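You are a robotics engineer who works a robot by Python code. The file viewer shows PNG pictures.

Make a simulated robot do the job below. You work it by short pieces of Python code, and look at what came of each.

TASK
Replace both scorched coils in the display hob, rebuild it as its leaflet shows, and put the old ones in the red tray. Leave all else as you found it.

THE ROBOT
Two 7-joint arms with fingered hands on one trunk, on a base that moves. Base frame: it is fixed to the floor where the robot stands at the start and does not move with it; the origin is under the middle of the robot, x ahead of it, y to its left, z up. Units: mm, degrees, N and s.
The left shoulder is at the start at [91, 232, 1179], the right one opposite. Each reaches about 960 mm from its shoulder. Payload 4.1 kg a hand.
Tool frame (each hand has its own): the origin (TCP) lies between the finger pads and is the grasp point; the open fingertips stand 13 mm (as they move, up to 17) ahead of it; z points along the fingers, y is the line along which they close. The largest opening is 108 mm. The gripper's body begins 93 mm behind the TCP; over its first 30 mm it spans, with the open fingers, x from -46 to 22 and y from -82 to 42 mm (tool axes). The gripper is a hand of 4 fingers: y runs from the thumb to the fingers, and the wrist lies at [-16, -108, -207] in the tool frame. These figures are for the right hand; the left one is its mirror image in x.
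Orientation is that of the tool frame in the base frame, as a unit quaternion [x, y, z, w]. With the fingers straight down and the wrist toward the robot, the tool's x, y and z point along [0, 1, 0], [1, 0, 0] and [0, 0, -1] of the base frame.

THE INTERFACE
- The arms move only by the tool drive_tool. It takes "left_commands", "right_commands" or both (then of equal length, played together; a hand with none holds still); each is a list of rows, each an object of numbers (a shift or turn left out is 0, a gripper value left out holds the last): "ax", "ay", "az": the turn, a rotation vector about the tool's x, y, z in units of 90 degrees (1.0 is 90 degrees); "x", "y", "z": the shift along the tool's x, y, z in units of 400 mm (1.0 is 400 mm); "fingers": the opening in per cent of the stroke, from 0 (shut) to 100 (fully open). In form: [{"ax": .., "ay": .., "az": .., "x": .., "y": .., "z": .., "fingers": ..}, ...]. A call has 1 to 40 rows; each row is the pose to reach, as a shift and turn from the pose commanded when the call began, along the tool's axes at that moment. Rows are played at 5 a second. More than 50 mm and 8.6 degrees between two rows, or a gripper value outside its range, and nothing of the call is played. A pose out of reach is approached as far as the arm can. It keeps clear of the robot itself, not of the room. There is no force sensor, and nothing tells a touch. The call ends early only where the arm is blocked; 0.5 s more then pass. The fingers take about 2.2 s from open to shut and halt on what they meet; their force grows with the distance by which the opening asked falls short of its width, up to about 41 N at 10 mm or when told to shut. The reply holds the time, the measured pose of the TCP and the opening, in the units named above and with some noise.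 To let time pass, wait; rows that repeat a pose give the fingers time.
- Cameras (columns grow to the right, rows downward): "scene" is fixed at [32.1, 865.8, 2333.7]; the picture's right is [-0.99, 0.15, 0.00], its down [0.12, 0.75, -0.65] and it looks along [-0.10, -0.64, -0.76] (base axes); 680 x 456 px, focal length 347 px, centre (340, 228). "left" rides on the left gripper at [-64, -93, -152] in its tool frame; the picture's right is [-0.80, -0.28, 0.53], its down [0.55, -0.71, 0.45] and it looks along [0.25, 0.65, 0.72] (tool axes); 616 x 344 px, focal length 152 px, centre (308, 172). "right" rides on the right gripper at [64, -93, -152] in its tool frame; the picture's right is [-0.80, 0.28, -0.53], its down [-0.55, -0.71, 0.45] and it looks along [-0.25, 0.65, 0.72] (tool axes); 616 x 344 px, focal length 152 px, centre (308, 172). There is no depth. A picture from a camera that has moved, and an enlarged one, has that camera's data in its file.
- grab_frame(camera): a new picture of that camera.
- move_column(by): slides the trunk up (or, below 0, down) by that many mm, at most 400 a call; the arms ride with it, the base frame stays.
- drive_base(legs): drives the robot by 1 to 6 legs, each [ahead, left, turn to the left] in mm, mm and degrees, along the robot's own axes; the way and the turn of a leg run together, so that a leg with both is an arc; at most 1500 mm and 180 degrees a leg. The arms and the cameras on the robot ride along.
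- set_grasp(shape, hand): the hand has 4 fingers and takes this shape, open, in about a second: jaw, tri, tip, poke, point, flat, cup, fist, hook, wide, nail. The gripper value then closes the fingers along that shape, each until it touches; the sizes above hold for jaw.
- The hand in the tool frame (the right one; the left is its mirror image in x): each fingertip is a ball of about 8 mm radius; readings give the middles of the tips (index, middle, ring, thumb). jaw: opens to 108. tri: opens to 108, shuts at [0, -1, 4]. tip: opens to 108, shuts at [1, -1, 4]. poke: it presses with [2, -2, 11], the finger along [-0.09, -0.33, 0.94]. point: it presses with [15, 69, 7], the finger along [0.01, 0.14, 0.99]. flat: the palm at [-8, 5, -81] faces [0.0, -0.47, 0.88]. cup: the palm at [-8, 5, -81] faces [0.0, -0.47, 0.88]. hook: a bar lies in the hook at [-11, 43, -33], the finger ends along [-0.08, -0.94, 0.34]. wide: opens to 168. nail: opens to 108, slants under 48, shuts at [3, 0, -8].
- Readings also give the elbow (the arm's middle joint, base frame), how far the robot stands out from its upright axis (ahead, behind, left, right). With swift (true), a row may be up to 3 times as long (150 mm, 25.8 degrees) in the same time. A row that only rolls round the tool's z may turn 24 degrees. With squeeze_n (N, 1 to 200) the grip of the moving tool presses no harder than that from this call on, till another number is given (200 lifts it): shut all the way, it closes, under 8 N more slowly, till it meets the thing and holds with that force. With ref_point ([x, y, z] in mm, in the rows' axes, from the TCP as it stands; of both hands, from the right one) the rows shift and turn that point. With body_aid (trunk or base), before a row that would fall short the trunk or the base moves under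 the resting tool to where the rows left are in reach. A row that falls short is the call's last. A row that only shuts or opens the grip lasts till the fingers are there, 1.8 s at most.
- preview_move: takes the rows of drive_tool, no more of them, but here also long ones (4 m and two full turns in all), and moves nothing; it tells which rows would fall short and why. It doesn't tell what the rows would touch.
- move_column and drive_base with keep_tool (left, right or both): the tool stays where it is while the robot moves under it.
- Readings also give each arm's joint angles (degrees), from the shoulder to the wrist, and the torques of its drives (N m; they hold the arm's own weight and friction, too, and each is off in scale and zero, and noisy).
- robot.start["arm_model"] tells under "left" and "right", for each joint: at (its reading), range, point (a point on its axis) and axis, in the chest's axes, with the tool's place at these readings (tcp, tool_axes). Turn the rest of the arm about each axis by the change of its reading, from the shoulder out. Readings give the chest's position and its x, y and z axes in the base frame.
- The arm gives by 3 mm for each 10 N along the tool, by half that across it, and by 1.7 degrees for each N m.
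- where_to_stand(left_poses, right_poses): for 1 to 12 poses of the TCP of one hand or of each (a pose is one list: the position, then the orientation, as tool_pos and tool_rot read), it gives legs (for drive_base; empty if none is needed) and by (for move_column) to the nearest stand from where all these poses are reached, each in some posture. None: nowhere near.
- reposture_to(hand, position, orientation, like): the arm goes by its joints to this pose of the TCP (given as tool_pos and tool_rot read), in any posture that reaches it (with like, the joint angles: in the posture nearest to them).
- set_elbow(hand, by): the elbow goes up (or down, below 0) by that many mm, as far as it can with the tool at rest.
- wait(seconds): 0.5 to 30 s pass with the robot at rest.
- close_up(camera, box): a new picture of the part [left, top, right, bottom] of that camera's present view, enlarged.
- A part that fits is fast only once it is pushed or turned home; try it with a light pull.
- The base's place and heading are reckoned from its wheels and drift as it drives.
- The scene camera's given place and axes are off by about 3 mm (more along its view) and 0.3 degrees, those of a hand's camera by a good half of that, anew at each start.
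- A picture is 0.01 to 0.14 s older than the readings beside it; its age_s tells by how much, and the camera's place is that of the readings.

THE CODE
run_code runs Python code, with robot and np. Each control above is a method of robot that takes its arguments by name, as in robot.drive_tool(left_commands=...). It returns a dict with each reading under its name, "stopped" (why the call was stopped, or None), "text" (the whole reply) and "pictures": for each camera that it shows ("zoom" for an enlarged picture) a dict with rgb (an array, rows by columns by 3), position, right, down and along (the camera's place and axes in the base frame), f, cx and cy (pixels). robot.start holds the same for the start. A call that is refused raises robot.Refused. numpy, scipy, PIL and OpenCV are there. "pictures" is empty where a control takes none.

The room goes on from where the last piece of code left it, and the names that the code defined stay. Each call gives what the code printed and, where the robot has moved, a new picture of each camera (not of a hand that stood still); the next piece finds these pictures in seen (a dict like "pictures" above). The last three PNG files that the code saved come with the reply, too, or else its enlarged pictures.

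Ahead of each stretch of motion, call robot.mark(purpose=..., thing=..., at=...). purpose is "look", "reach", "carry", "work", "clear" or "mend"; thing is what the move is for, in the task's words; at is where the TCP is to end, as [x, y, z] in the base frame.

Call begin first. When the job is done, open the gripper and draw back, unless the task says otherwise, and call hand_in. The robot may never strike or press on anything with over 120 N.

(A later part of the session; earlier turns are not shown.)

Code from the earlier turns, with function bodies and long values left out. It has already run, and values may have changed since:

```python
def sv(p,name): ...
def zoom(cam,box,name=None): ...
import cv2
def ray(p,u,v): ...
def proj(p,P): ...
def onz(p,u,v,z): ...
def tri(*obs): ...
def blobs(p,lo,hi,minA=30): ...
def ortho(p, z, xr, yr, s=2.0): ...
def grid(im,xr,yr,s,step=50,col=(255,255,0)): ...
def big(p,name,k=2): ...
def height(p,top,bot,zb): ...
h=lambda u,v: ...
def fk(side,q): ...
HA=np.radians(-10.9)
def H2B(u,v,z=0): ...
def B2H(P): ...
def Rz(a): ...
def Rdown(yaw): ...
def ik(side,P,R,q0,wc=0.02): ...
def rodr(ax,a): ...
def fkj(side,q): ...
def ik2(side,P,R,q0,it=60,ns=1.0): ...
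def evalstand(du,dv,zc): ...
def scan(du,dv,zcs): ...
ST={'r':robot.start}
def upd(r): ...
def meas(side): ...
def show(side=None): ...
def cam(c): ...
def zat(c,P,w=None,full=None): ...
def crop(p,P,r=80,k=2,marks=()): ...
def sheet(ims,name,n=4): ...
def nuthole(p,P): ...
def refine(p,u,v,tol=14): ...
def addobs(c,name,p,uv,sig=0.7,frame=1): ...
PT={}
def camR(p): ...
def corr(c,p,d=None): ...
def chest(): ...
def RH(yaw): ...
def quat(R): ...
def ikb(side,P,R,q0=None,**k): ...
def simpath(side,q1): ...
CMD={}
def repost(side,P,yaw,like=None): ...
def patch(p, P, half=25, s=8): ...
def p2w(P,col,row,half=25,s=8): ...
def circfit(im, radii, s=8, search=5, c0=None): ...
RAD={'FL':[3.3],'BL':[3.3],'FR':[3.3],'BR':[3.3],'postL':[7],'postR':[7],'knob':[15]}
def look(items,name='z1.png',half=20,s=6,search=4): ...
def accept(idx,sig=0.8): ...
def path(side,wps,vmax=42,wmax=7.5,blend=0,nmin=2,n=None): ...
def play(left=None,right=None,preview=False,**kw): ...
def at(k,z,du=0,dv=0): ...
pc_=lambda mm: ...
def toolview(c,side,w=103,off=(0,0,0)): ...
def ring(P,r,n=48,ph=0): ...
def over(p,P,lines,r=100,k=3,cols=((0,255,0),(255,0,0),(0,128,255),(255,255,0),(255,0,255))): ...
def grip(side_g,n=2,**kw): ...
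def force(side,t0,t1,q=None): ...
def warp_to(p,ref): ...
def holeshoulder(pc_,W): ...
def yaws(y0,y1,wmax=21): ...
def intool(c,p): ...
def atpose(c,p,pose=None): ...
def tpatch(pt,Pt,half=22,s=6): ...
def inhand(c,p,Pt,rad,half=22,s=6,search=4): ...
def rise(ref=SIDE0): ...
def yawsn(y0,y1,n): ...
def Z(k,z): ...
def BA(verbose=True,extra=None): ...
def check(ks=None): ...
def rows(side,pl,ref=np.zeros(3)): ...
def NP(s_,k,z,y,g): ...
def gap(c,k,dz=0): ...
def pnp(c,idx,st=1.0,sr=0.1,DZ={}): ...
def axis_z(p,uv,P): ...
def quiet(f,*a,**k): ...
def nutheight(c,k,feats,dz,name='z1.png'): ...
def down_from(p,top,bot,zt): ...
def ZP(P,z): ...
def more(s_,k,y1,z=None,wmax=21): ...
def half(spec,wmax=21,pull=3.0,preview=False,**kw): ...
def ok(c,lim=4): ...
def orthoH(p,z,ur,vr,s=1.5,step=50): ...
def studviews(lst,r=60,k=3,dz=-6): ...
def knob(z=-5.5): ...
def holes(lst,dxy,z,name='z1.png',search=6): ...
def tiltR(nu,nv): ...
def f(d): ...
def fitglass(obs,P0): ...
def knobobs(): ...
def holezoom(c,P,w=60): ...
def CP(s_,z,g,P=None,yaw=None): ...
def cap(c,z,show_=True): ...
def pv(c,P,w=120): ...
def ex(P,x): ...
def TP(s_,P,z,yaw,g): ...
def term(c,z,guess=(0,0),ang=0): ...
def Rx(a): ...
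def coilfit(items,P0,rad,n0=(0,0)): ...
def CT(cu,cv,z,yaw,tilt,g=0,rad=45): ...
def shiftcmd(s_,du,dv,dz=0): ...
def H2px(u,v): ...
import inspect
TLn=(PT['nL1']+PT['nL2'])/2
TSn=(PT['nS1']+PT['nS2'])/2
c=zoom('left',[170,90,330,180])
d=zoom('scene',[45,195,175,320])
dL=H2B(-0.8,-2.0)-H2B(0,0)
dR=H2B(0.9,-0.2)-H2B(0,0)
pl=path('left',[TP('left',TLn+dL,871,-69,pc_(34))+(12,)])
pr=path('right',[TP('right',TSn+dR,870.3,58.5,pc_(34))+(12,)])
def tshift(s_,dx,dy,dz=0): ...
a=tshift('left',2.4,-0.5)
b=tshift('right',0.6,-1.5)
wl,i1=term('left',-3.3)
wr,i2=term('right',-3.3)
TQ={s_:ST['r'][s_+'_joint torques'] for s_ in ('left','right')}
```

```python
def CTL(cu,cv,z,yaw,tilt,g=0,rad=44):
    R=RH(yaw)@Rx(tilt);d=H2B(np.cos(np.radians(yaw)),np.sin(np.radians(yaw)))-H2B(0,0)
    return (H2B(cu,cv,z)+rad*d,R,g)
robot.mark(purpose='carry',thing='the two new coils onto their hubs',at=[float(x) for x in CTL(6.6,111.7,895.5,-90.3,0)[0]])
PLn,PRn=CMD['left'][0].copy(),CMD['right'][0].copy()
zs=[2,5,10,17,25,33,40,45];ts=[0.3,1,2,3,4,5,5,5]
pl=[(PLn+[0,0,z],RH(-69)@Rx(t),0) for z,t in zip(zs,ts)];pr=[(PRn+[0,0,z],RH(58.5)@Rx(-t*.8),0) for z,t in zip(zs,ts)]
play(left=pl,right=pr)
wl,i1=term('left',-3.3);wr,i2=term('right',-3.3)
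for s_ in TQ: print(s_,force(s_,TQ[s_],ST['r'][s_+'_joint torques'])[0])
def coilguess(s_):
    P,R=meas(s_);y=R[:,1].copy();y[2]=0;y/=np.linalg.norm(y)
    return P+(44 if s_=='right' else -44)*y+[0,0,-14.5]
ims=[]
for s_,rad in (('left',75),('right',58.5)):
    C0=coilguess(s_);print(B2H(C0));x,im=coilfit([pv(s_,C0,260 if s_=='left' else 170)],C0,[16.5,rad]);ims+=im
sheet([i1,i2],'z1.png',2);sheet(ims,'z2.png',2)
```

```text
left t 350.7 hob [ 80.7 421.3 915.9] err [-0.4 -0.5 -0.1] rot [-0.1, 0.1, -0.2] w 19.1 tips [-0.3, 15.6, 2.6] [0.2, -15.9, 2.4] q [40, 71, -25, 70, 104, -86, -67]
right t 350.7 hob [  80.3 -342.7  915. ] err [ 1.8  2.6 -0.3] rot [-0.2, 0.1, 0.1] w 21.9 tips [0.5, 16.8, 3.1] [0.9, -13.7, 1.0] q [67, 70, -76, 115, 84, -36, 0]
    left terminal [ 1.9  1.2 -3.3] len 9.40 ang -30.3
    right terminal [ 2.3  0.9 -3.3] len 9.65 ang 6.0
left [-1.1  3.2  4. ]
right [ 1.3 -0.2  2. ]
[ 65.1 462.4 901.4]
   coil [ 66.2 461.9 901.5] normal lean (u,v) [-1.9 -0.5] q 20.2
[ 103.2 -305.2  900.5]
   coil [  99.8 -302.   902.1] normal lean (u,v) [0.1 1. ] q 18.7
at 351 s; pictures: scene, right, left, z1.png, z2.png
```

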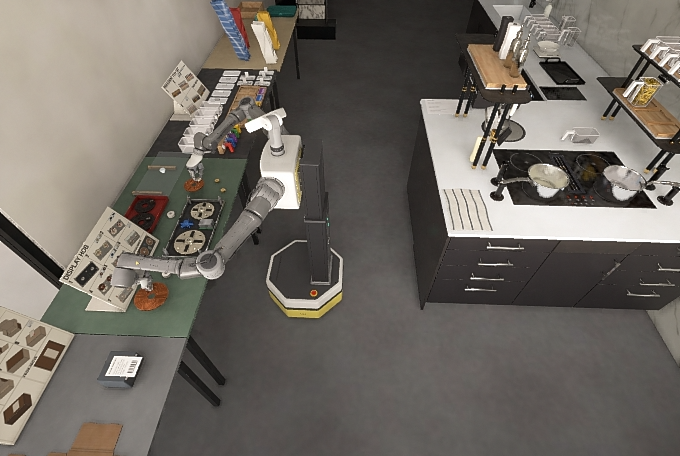

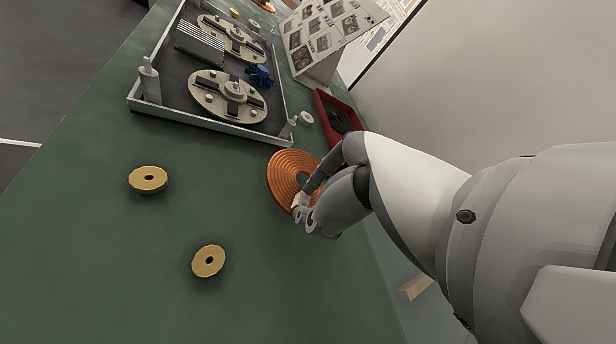

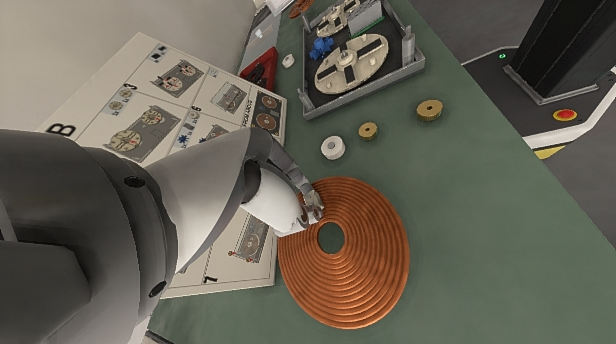

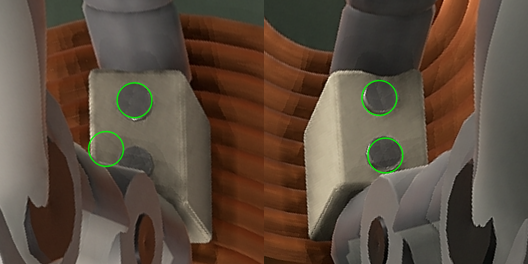

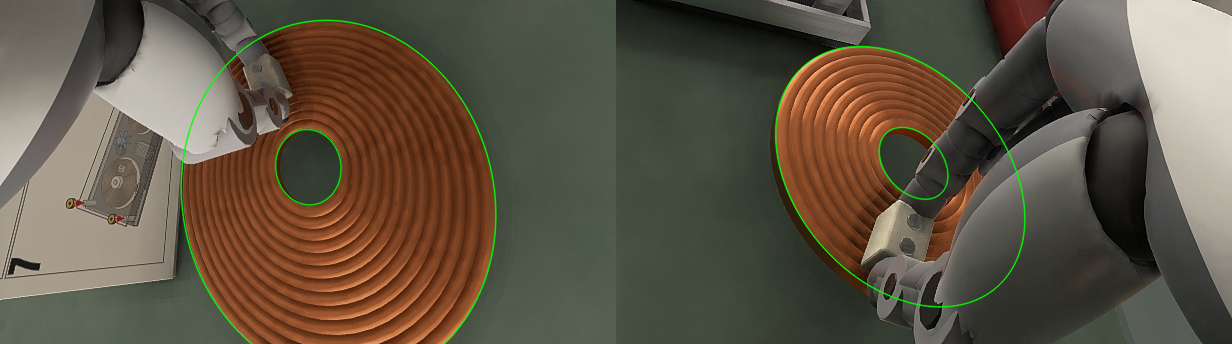

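```python
pl=path('left',[CTL(60,455,950,-71,5)+(16,),CTL(12,200,953,-88,5)+(30,),CTL(6.6,111.7,945,-90.3,5)+(25,),CTL(6.6,111.7,922,-90.3,5)+(10,)],blend=1.0)
pr=path('right',[CT(95,-298,950,60,4,rad=45)+(14,),CT(15,-140,953,83,4,rad=45)+(22,),CT(5.2,-118.2,943,85.7,4,rad=45)+(14,),CT(5.2,-118.2,922,85.7,4,rad=45)+(10,)],blend=1.0)
print(len(pl),len(pr))
r=play(left=pl,right=pr,preview=True)
```

```text
18 15
every row is in reach
left fingertips at the last pose, as now bent (base frame): [[646.0, -452.0, 918.0], [658.0, -443.0, 985.0], [676.0, -444.0, 994.0], [653.0, -422.0, 922.0]]
right fingertips at the last pose, as now bent (base frame): [[606.0, -646.0, 920.0], [610.0, -672.0, 986.0], [626.0, -679.0, 993.0], [599.0, -677.0, 920.0]]
at 351 s; pictures: scene
```

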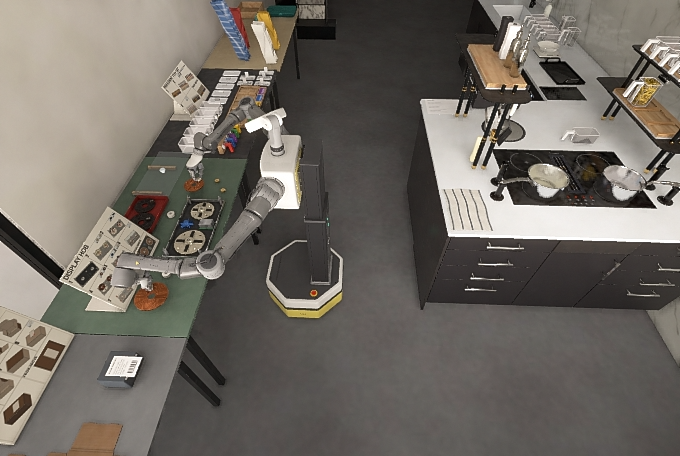

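```python
pl=path('left',[CTL(58,452,955,-71,5)+(16,),CTL(10,230,958,-88,5)+(30,),CTL(6.6,111.7,948,-90.3,5)+(25,),CTL(6.6,111.7,922,-90.3,5)+(10,)],blend=1.0)
pr=path('right',[CT(95,-298,955,60,4,rad=45)+(14,),CT(15,-140,956,83,4,rad=45)+(22,),CT(5.2,-118.2,945,85.7,4,rad=45)+(14,),CT(5.2,-118.2,922,85.7,4,rad=45)+(10,)],blend=1.0)
r=play(left=pl,right=pr)
cam('left');cam('right')
ims=[];CO={}
for s_,o_,rad in (('left','right',75),('right','left',58.5)):
    C0=coilguess(s_);x,im=coilfit([pv(s_,C0,260 if s_=='left' else 170),pv(o_,C0,130)],C0,[16.5,rad]);ims+=im;CO[s_]=x
sheet(ims,'z2.png',2)
```

```text
left t 355.0 hob [  6.1  68.3 921.8] err [-0.3  0.6 -0.2] rot [-0.1, 0.3, 0.1] w 19.1 tips [-0.3, 15.6, 2.6] [0.2, -15.9, 2.4] q [43, 60, -35, 118, 94, -78, -31]
right t 355.0 hob [   3.1 -163.8  921.7] err [ 1.3 -0.7 -0.3] rot [0.3, 0.2, 0.3] w 21.5 tips [0.5, 16.8, 3.1] [0.9, -13.7, 1.0] q [74, 52, -77, 119, 87, -41, -8]
   coil [  6.9 110.7 902.7] normal lean (u,v) [ 3.3 -0.5] q 37.8
   coil [   2.3 -117.6  908.7] normal lean (u,v) [-0.4  0.4] q 34.1
at 355 s; pictures: scene, right, left, z2.png
```

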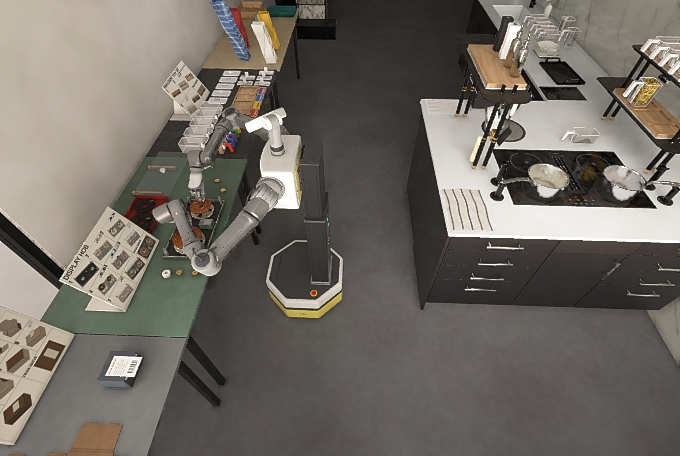

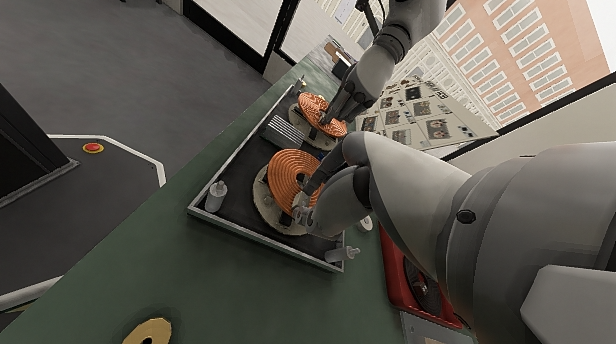

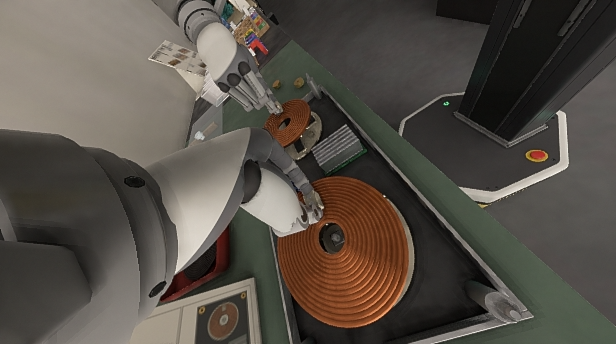

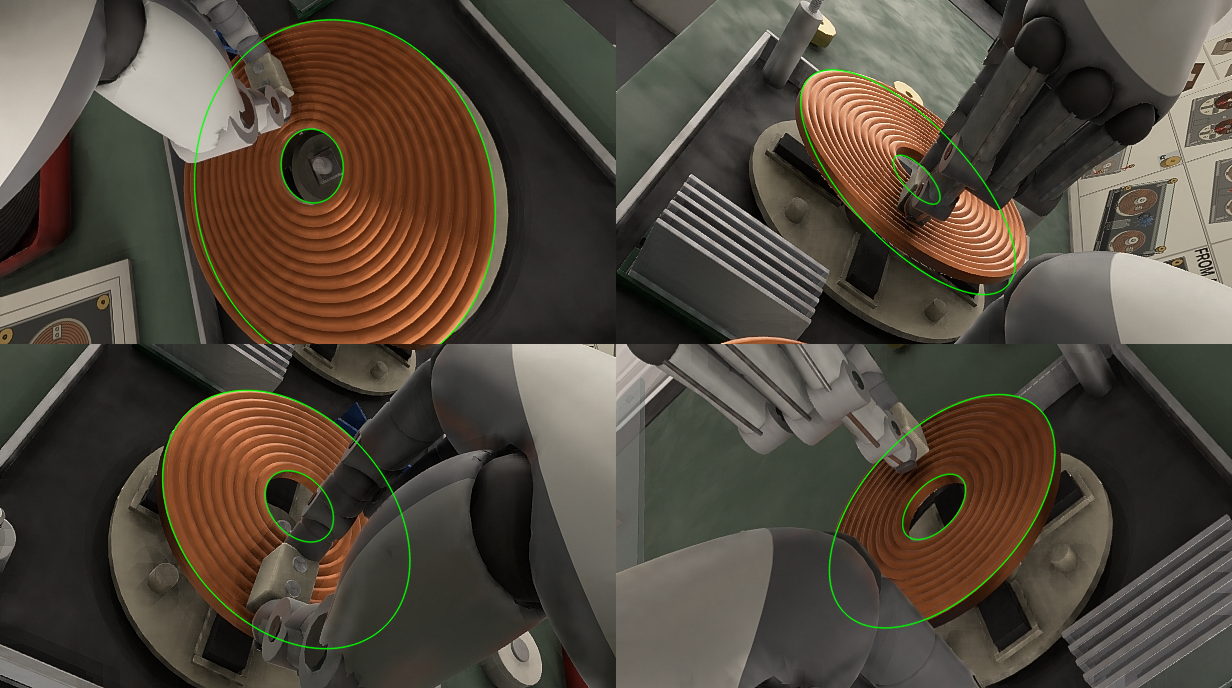

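```python
print({k:(B2H(v).round(1).tolist(),RAD.get(k)) for k,v in PT.items()})
PICS={}
ims=[]
for s_,o_,rad in (('left','right',75),('right','left',58.5)):
    C0=coilguess(s_)+[0,0,1];PICS[s_]=[pv(s_,C0,300 if s_=='left' else 170),pv(o_,C0,130)]
    x,im=coilfit(PICS[s_],C0,[16.5,rad],n0=(-2,0) if s_=='left' else (0,0));ims+=im;CO[s_]=x
sheet(ims,'z2.png',2)
a=pv('left',coilguess('left'),60);b=pv('right',coilguess('right'),60);sheet([a['rgb'],b['rgb']],'z1.png',2)
```

```text
{'BL': ([98.9, 197.9, 923.8], [3.3, 13.6]), 'BR': ([96.8, -185.9, 923.8], [3.3, 13.6]), 'FL': ([-84.8, 199.2, 923.9], [3.3, 13.6]), 'FR': ([-87.2, -184.7, 923.9], [3.3, 13.6]), 'knob': ([5.7, 7.0, 931.8], [15.8]), 'nL1': ([77.8, 426.4, 874.4], [2.9]), 'nL2': ([81.4, 417.0, 874.3], [2.9]), 'nS1': ([81.3, -339.3, 874.4], [2.9]), 'nS2': ([76.1, -347.7, 874.3], [2.9]), 'oL1': ([6.4, 72.8, 898.9], [2.9]), 'oL2': ([6.3, 62.7, 898.9], [2.9]), 'oR1': ([5.0, -157.2, 899.0], [2.9]), 'oR2': ([4.9, -167.3, 899.0], [2.9]), 'postL': ([6.5, 111.7, 900.9], [7]), 'postR': ([5.2, -118.2, 900.8], [7]), 'r1a': ([475.0, -248.8, 870.2], None), 'r1b': ([475.3, -262.8, 869.3], None), 'r1c': ([291.2, -248.8, 871.8], None), 'r1d': ([291.8, -262.1, 872.0], None), 'sFL': ([-84.8, 199.2, 919.8], [2.0]), 'sBL': ([98.9, 197.9, 919.8], [2.0]), 'sFR': ([-87.2, -184.7, 919.8], [2.0]), 'sBR': ([96.8, -185.9, 919.7], [2.0]), 'pinL': ([6.6, 111.7, 893.4], [3.0]), 'hubL': ([6.6, 111.7, 883.8], [15.8]), 'pinR': ([5.2, -118.1, 893.4], [3.0]), 'hubR': ([5.3, -118.2, 883.8], [15.8]), 'tL': ([6.3, 67.7, 898.9], None), 'tR': ([4.9, -162.2, 899.0], None)}
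   coil [  6.8 111.4 903.6] normal lean (u,v) [2.  4.2] q 38.6
   coil [   2.3 -117.6  908.7] normal lean (u,v) [-0.3  0.4] q 33.9
at 355 s; pictures: z2.png, z1.png
```

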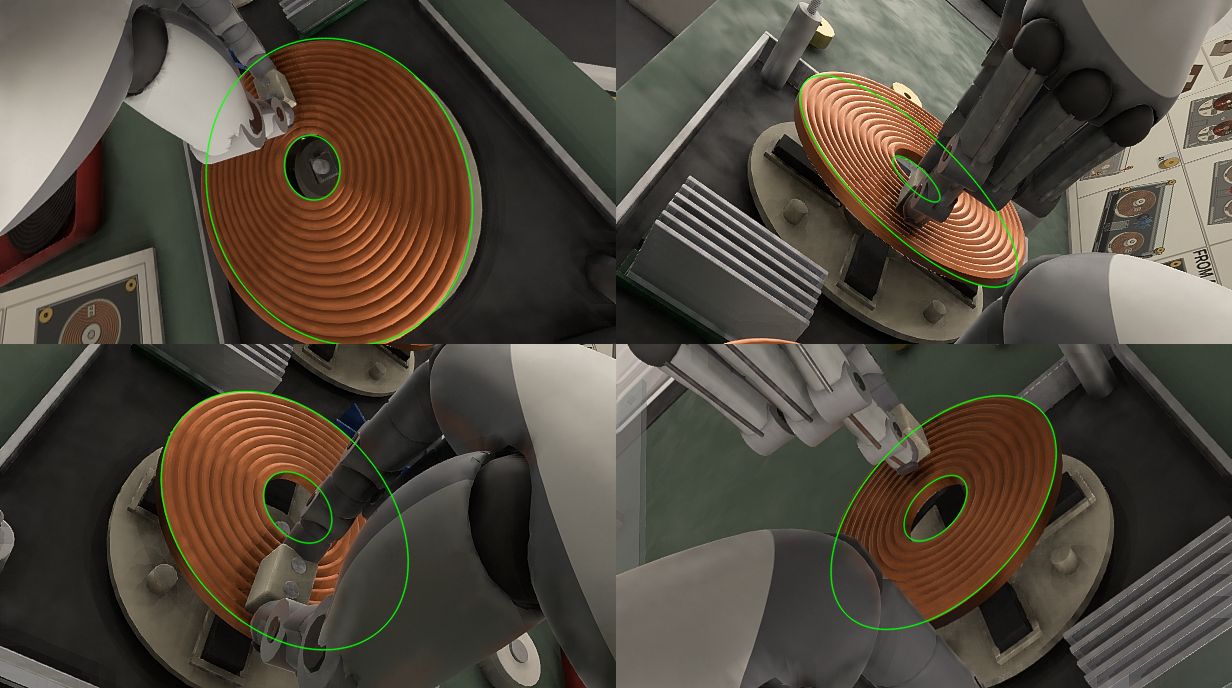

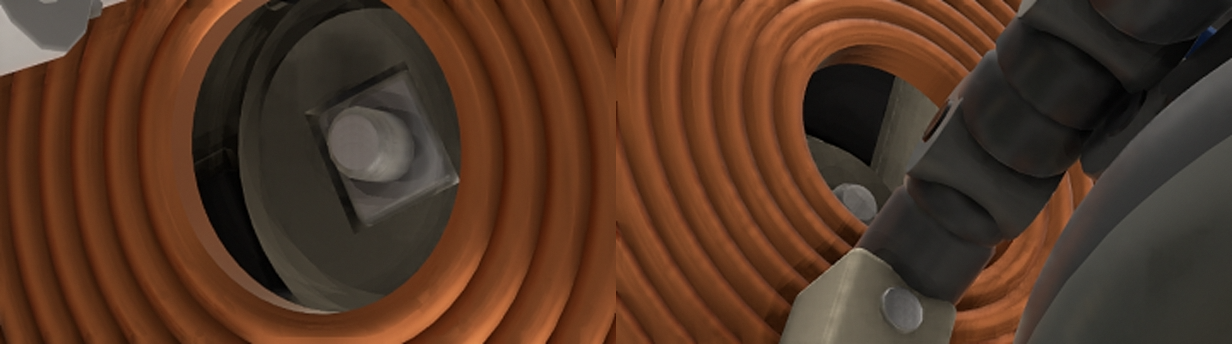

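```python
from scipy.optimize import minimize
def circ3(x,r,th):
    n=Rz(np.degrees(HA))@np.array([x[3]/57.3,x[4]/57.3,1]);n/=np.linalg.norm(n);a_=np.cross([0,1,0],n);a_/=np.linalg.norm(a_);b_=np.cross(n,a_)
    return x[:3]+r*(np.outer(np.cos(th),a_)+np.outer(np.sin(th),b_))
def coilfit2(items,x0,sg=1.0,N=150):
    """items: (picture, radii); edge of copper colour only"""
    G=[]
    for p,rad in items:
        f=p['rgb'].astype(np.float32);g=(f[...,0]-f[...,2])/(f.sum(-1)+30)*600
        g=cv2.GaussianBlur(np.clip(g,40,150),(0,0),1.2);G.append((p,rad,cv2.Sobel(g,-1,1,0),cv2.Sobel(g,-1,0,1)))
    th=np.linspace(0,2*np.pi,240,endpoint=False)
    def sc(x):
        t=0
        for p,rad,gx,gy in G:
            for r in rad:
                W=circ3(x,r,th);uv=proj(p,W);tg=np.roll(uv,-1,0)-np.roll(uv,1,0);tg/=np.linalg.norm(tg,axis=1)[:,None]
                out=(W-x[:3])/r;vw=p['position']-W;vw/=np.linalg.norm(vw,axis=1)[:,None]
                fac=(out*vw).sum(1)*(1 if r>30 else -1)   # side wall faces the camera: there the silhouette is the lower edge
                W2=W.copy();W2[:,2]-=np.where(fac>0.1,THK-1.0,0.7);uv=proj(p,W2)
                X=(uv[:,0]-.5).astype(np.float32)[None];Y=(uv[:,1]-.5).astype(np.float32)[None]
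                v=np.abs(cv2.remap(gx,X,Y,1)[0]*tg[:,1]-cv2.remap(gy,X,Y,1)[0]*tg[:,0]);t+=np.sqrt(v).mean()
        return -t
    rng=np.random.default_rng(0);best=sorted([(sc(x),tuple(x)) for x in x0+rng.normal(size=(N,5))*sg])
    res=[minimize(sc,b[1],method='Nelder-Mead',options=dict(initial_simplex=np.array(b[1])+np.vstack([np.zeros(5),np.eye(5)*.7]),maxfev=500)) for b in best[:5]]
    r=min(res,key=lambda r:r.fun);x=r.x;ims=[]
    for p,rad,_,_ in G:
        im=p['rgb'].copy()
        for rr in rad:
            for dz,col in ((-.7,(0,255,0)),(-THK+1,(0,200,255))): cv2.polylines(im,[np.round((proj(p,circ3(x,rr,th)+[0,0,dz])-.5)*16).astype(np.int32)],True,col,1,cv2.LINE_AA,4)
        ims.append(im)
    print('   coil',B2H(x[:3]),'lean',x[3:].round(1),'q',round(-r.fun,1));return x,ims
THK=6.5
ims=[]
x,im=coilfit2([(PICS['left'][0],[16.5,75]),(PICS['left'][1],[75])],np.r_[H2B(6.5,111.5,908),-1,0]);ims+=im;CO['left']=x
x,im=coilfit2([(PICS['right'][0],[16.5,58.5]),(PICS['right'][1],[16.5,58.5])],np.r_[H2B(2.3,-117.6,909),0,0]);ims+=im;CO['right']=x
sheet(ims,'z2.png',2)
look([('left','pinL'),('right','pinR'),('left','sFL'),('right','sBR'),('right','sFR')],half=10,s=12)
```

```text
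coil [  6.6 111.2 908.1] lean [-1.1  0.4] q 30.2
   coil [   2.7 -117.9  908.8] lean [-0.6  1.1] q 32.2
0 left pinL [  6.3 110.7 893.4] d [-0.3 -1.   0. ] scale 0.990 q 8.2
1 right pinR [   4.8 -118.7  893.4] d [-0.4 -0.6  0. ] scale 0.983 q 9.8
2 left sFL [-85.3 198.3 919.8] d [-0.5 -0.9  0. ] scale 0.997 q 9.7
3 right sBR [  97.  -186.3  919.7] d [ 0.2 -0.5  0. ] scale 1.001 q 11.2
4 right sFR [ -87.9 -185.3  919.8] d [-0.7 -0.5  0. ] scale 1.042 q 14.8
at 355 s; pictures: z2.png, z1.png
```

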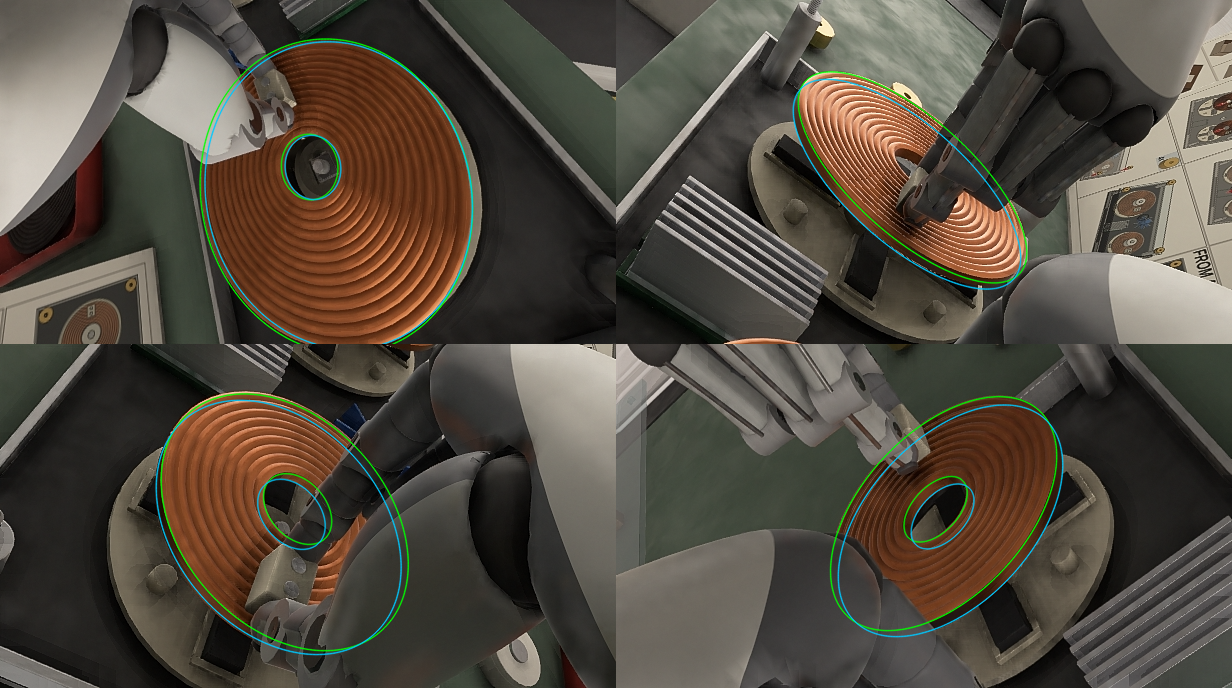

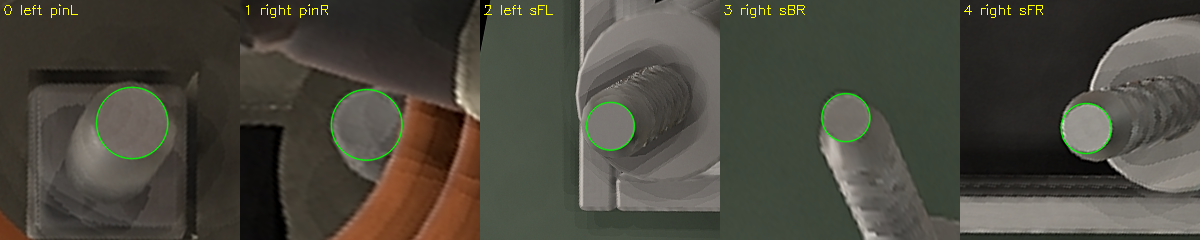

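```python
def about(s_,C,du,dv,dz,dyaw=0,lean=(0,0),g=0):
    """move the held thing: shift its point C, turn about it, take out a lean"""
    P,R=CMD[s_];T=Rz(dyaw)
    if np.any(lean): T=T@tiltR(np.radians(lean[0]),np.radians(lean[1]))
    return (C+T@(P-C)+H2B(du,dv)-H2B(0,0)+[0,0,dz],T@R,g)
pl=path('left',[about('left',CO['left'][:3],-0.2,-0.4,-15.6,0,(-0.8,0))+(6,)])
pr=path('right',[about('right',CO['right'][:3],2.0,-0.8,-16.3,1.5,(-0.4,0.6))+(6,)])
play(left=pl,right=pr)
def coilcheck(dzs=(0,0),sides=('left','right'),hub=True):
    cam('left');cam('right');ims=[];ims2=[]
    for s_,o_,rad in (('left','right',75),('right','left',58.5)):
        if s_ not in sides: continue
        P,R=meas(s_);C0=P+R@CIN[s_]
        a=pv(s_,C0,300 if s_=='left' else 170);b=pv(o_,C0,130)
        x,im=coilfit2([(a,[16.5,rad]),(b,[rad] if s_=='left' else [16.5,rad])],np.r_[C0,0,0]);ims+=im;CO[s_]=x
        print('   in hand',R.T@(x[:3]-P))
        ims2.append(pv(s_,C0,60)['rgb'])
    sheet(ims,'z2.png',2);sheet(ims2,'z3.png',2)
    if hub: look([(s_,'pinL' if s_=='left' else 'pinR') for s_ in sides],half=22,s=8)
CIN={'left':RH(-90.3).T@np.zeros(3)}
CIN['left']=(RH(-90.3)@Rx(5)).T@(CO['left'][:3]-H2B(6.1,68.3,921.8));CIN['right']=(RH(85.7)@Rx(-4)).T@(CO['right'][:3]-H2B(3.1,-163.8,921.7));print(CIN)
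coilcheck()
TQ={s_:ST['r'][s_+'_joint torques'] for s_ in ('left','right')}
```

```text
left t 356.3 hob [  6.8  65.5 907.4] err [ 0.5 -1.8  1. ] rot [0.0, -0.4, 0.1] w 19.6 tips [-2.0, 14.7, 3.4] [0.2, -15.9, 2.4] q [42, 59, -36, 118, 92, -78, -32]
right t 356.3 hob [   6.  -164.6  905.6] err [ 0.9 -0.6  0.4] rot [-0.1, 0.1, -0.1] w 21.5 tips [-0.5, 16.7, 2.7] [0.9, -13.7, 1.0] q [72, 52, -77, 118, 89, -41, -11]
{'left': array([  0.3, -41.5,  17.4]), 'right': array([ 3.9, 44.8, 16. ])}
   coil [  7.9 109.8 893.2] lean [-0.4  0.2] q 31.2
   in hand [  1.  -42.9  18. ]
   coil [   5.1 -119.3  892.5] lean [-0.4  0.8] q 30.8
   in hand [ 3.  44.1 16.6]
0 left pinL [  6.7 111.8 893.4] d [0.2 0.1 0. ] scale 1.006 q 9.6
1 right pinR [   5.9 -118.8  893.4] d [ 0.6 -0.7  0. ] scale 1.025 q 13.3
at 356 s; pictures: scene, right, left, z2.png, z3.png, z1.png
```

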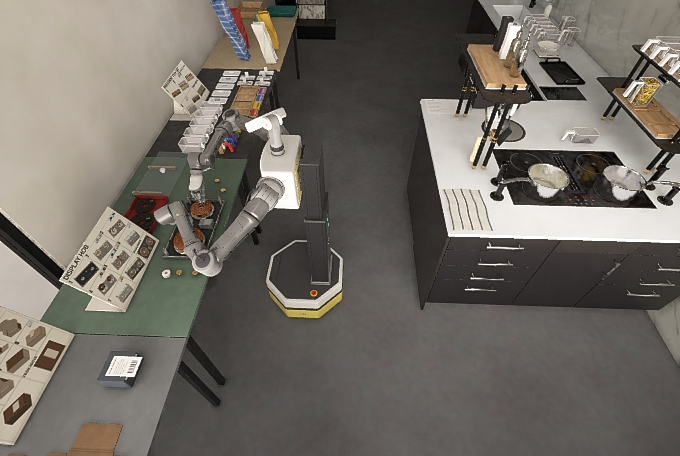

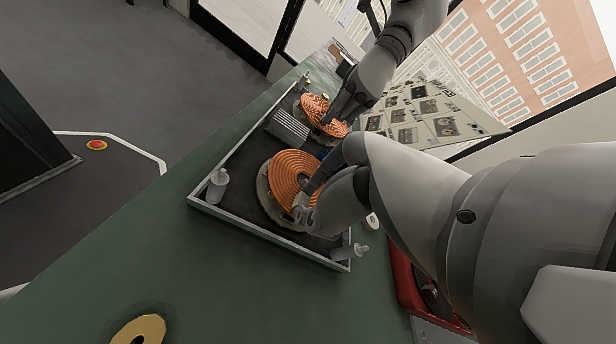

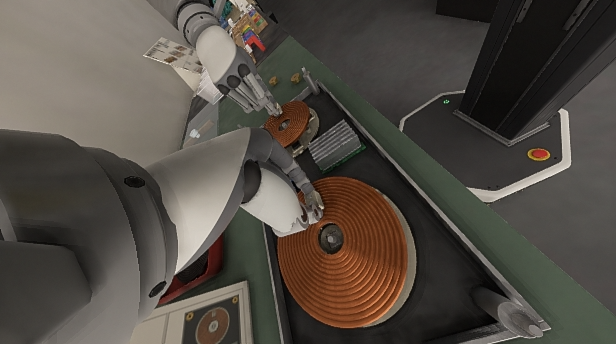

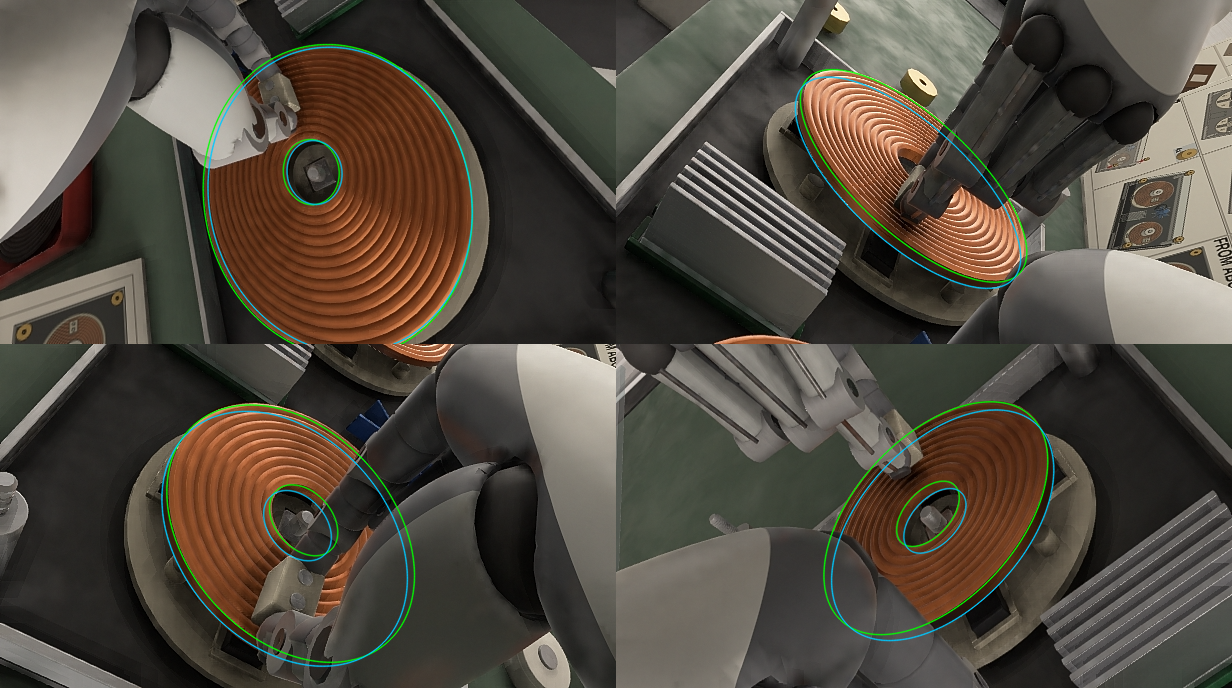

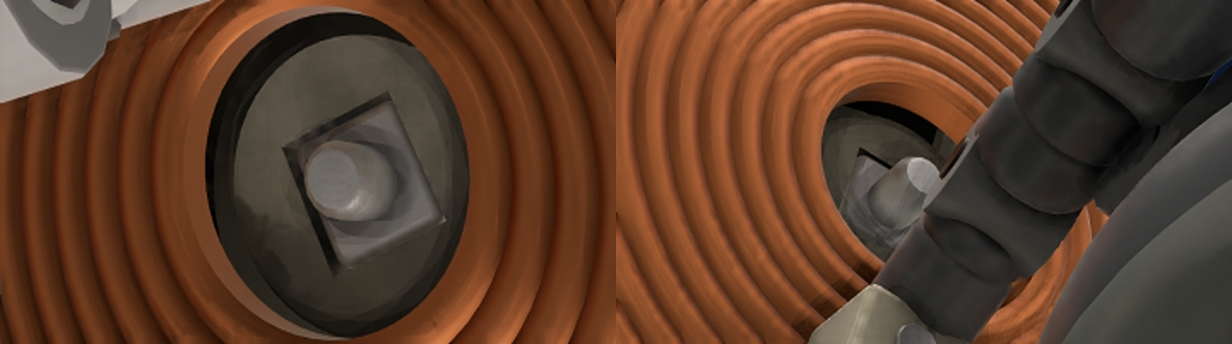

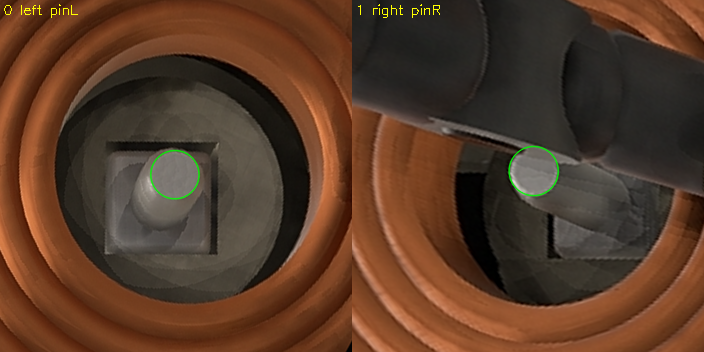

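```python
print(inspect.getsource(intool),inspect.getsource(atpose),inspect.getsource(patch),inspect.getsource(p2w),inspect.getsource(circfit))
def holepin(s_,zc=None):
    k='pinL' if s_=='left' else 'pinR';cam(s_)
    p=pv(s_,PT[k],75 if s_=='right' else 103);P,R=meas(s_)
    zc=CO[s_][2] if zc is None else zc
    im=patch(p,PT[k],24,8);ce,sc_,q=circfit(im,[3.0],8,4);Wp=p2w(PT[k],ce[0],ce[1],24,8)
    Pc=ZP(PT[k],zc-1.0);im2=patch(p,Pc,34,8)
    ce2,sc2,q2=circfit(im2,[16.5,20.9,25.1,29.3][:1],8,4);Wc=p2w(Pc,ce2[0],ce2[1],34,8)
    for r in (16.5,21,25.2,29.4): cv2.circle(im2,(int(ce2[0]*16-8),int(ce2[1]*16-8)),int(r*sc2*8*16),(0,255,0),1,cv2.LINE_AA,4)
    pin=(np.array([34,34])*8+(ce-np.array([24,24])*8));cv2.drawMarker(im2,(int(pin[0]),int(pin[1])),(255,255,0),0,15,1)
    print(s_,'pin',B2H(Wp),'hole',B2H(Wc),'scale %.3f'%sc2,'pin-hole',(B2H(Wp)-B2H(Wc))[:2]);return im2
sheet([holepin('left'),holepin('right')],'z1.png',2)
```

```text
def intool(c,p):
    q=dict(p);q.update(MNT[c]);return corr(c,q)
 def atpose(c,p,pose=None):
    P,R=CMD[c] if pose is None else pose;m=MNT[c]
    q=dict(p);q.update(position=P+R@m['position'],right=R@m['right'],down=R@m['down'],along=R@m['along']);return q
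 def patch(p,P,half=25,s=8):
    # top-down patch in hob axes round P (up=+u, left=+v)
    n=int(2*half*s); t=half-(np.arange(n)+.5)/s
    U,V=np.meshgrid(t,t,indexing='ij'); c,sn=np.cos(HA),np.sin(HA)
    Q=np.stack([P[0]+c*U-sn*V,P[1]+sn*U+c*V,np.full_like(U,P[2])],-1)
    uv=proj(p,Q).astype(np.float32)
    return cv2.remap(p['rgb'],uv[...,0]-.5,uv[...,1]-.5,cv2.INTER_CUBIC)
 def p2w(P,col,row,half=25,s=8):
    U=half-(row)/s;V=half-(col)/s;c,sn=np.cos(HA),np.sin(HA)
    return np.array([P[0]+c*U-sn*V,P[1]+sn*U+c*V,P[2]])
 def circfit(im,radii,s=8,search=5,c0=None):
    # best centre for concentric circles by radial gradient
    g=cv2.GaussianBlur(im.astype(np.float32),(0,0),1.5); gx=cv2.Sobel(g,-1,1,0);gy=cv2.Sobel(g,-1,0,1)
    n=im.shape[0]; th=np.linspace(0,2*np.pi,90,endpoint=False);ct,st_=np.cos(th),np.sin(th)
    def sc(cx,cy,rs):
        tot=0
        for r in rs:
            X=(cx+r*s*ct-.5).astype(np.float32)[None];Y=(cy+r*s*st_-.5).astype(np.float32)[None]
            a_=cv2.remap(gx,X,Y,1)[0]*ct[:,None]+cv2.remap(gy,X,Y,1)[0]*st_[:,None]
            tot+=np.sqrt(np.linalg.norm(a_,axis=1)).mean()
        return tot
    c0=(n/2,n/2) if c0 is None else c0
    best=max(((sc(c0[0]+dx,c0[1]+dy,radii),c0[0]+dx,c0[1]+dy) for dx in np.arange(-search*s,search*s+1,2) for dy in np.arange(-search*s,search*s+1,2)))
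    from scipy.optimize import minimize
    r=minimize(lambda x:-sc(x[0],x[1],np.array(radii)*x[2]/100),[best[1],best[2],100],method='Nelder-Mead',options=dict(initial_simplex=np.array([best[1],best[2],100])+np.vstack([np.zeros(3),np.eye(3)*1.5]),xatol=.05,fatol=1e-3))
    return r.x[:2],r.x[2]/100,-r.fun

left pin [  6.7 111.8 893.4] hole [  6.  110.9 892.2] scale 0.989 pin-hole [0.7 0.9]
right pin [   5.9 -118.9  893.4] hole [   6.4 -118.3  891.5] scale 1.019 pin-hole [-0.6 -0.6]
at 356 s; pictures: z1.png
```

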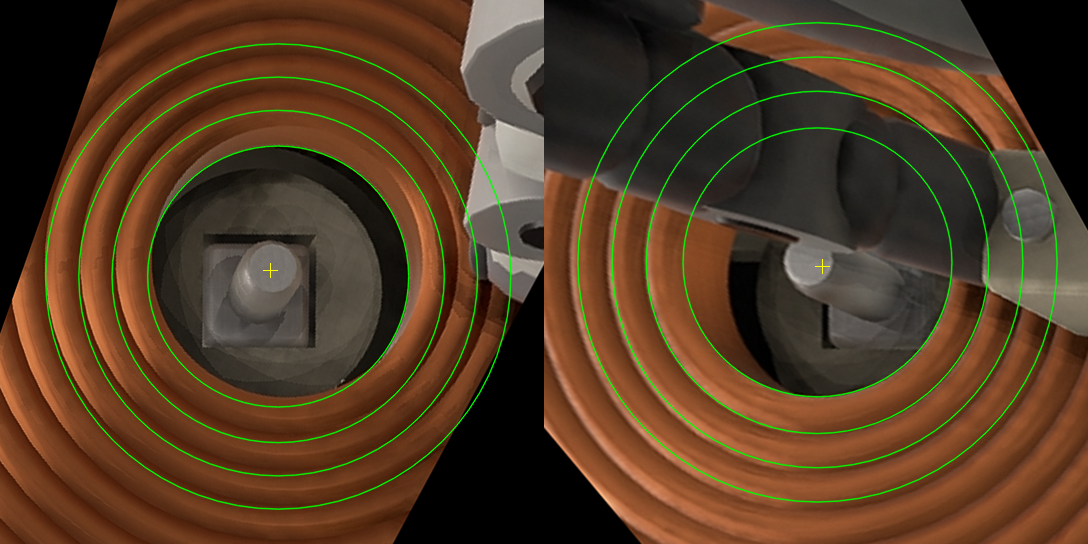

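```python
CLn,CRn=CO['left'][:3].copy(),CO['right'][:3].copy()
pl=[about('left',CLn,-1.0*f,1.5*f,-z) for f,z in ((.7,.7),(1,1.6),(1,3),(1,5),(1,7),(1,9),(1,11),(1,11.5))]
pr=[about('right',CRn,-0.2*f,-0.2*f,-z) for f,z in ((.7,.7),(1,1.6),(1,3),(1,5),(1,7),(1,9),(1,10.5),(1,11))]
play(left=pl,right=pr)
for s_ in TQ: print(s_,force(s_,TQ[s_],ST['r'][s_+'_joint torques'])[0])
coilcheck(hub=False)
```

```text
left t 358.4 hob [  5.   68.  897.6] err [-0.3 -0.8  2.7] rot [0.0, -0.4, -0.0] w 19.0 tips [-1.1, 14.6, 3.5] [0.2, -15.9, 2.4] q [41, 59, -37, 118, 91, -77, -32]
right t 358.4 hob [   6.6 -164.2  894.2] err [ 1.7 -0.  -0. ] rot [-0.1, 0.1, -0.1] w 22.3 tips [0.6, 16.9, 2.9] [-0.3, -14.0, 2.2] q [71, 51, -78, 117, 88, -40, -12]
left [ 0.5 -0.7 -0.9]
right [ 0.5  0.2 -2.2]
   coil [  8.  111.6 881.9] lean [-0.  0.] q 29.3
   in hand [  2.8 -42.   19.4]
   coil [   7.1 -117.3  883.1] lean [-0.3  0.5] q 27.1
   in hand [ 1.7 45.9 14.7]
at 358 s; pictures: scene, right, left, z2.png, z3.png
```

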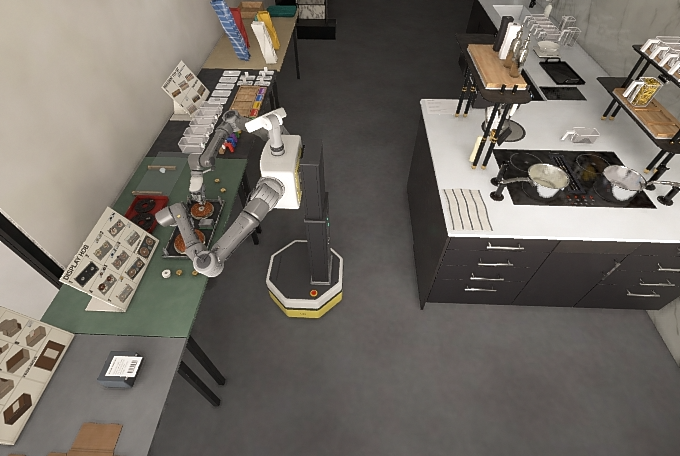

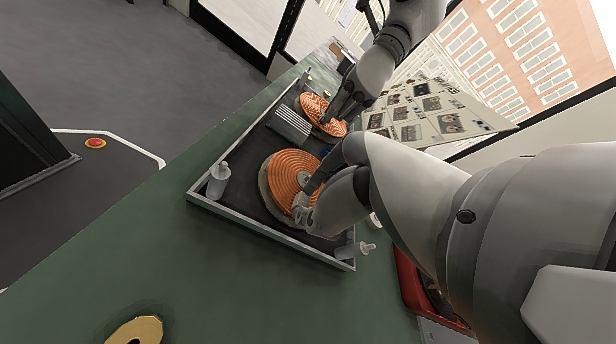

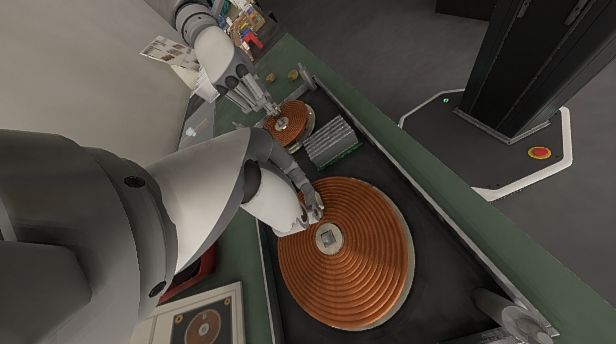

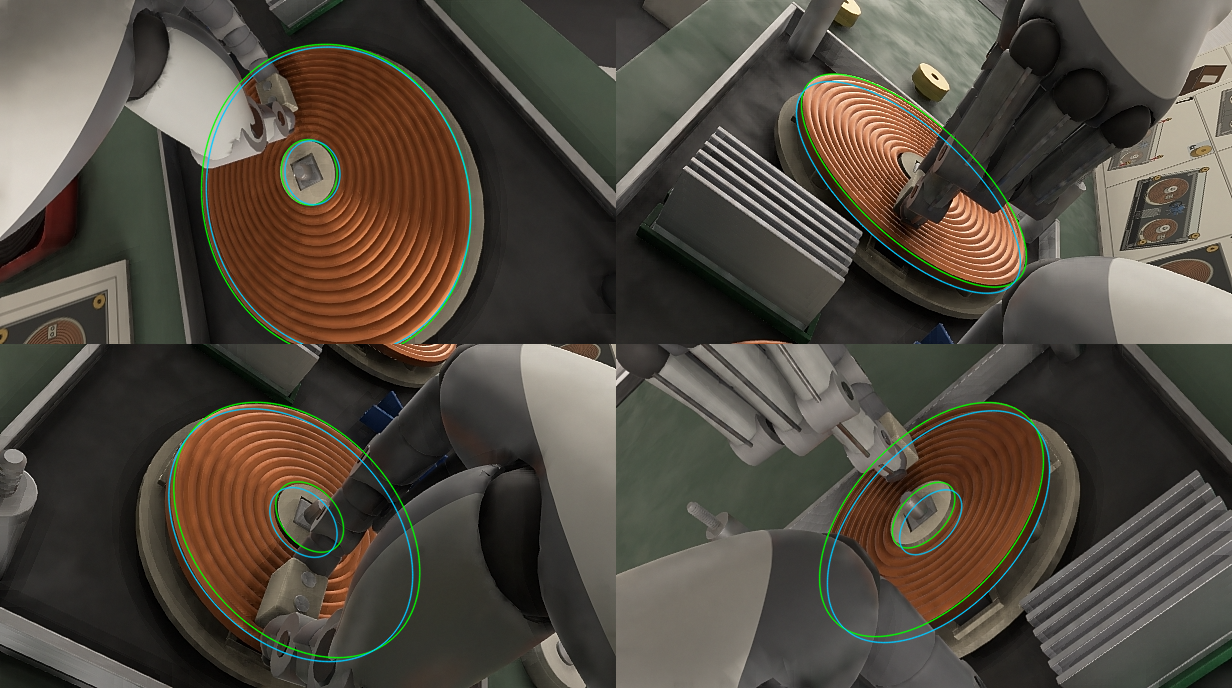

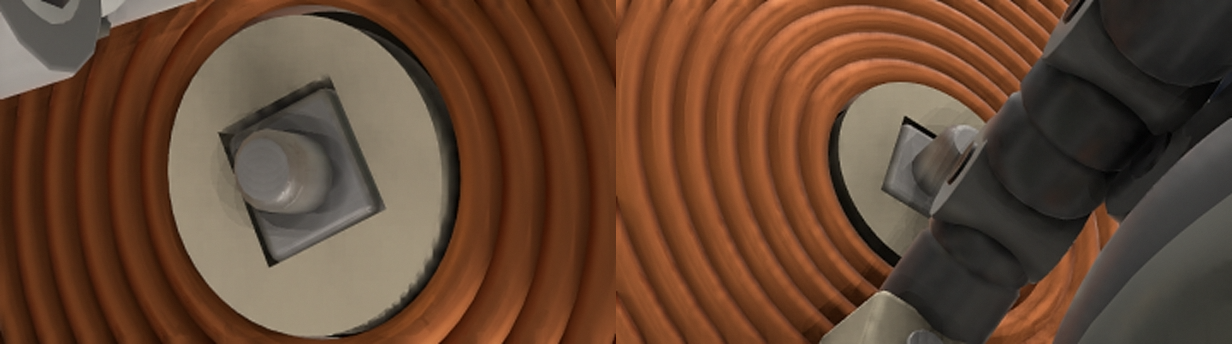

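```python
look([('left','oL1'),('left','oL2'),('left','pinL'),('left','hubL'),('right','oR1'),('right','oR2'),('right','pinR'),('right','sFR'),('right','sBR'),('right','oL2'),('left','oR1')],half=20,s=6,search=3)
```

```text
0 left oL1 [  9.9  75.8 898.9] d [3.6 3.  0. ] scale 1.107 q 6.5
1 left oL2 [  4.5  62.8 898.9] d [-1.8  0.1  0. ] scale 0.998 q 6.3
2 left pinL [  8.3 112.3 893.4] d [1.8 0.6 0. ] scale 1.003 q 8.5
3 left hubL [  8.1 112.  883.8] d [1.5 0.3 0. ] scale 1.016 q 16.7
4 right oR1 [   6.  -158.2  899. ] d [ 1. -1.  0.] scale 1.003 q 8.7
5 right oR2 [   5.4 -169.1  899. ] d [ 0.5 -1.9  0. ] scale 1.010 q 8.0
6 right pinR [   6.5 -118.7  893.4] d [ 1.2 -0.6  0. ] scale 0.861 q 10.1
7 right sFR [ -85.5 -185.2  919.8] d [ 1.7 -0.5  0. ] scale 1.001 q 16.8
8 right sBR [  99.3 -186.5  919.7] d [ 2.5 -0.6  0. ] scale 0.989 q 13.0
9 right oL2 [  3.3  62.1 898.9] d [-3.  -0.6  0. ] scale 0.754 q 4.5
10 left oR1 [   5.8 -159.   899. ] d [ 0.8 -1.9  0. ] scale 1.069 q 6.5
at 358 s; pictures: z1.png
```

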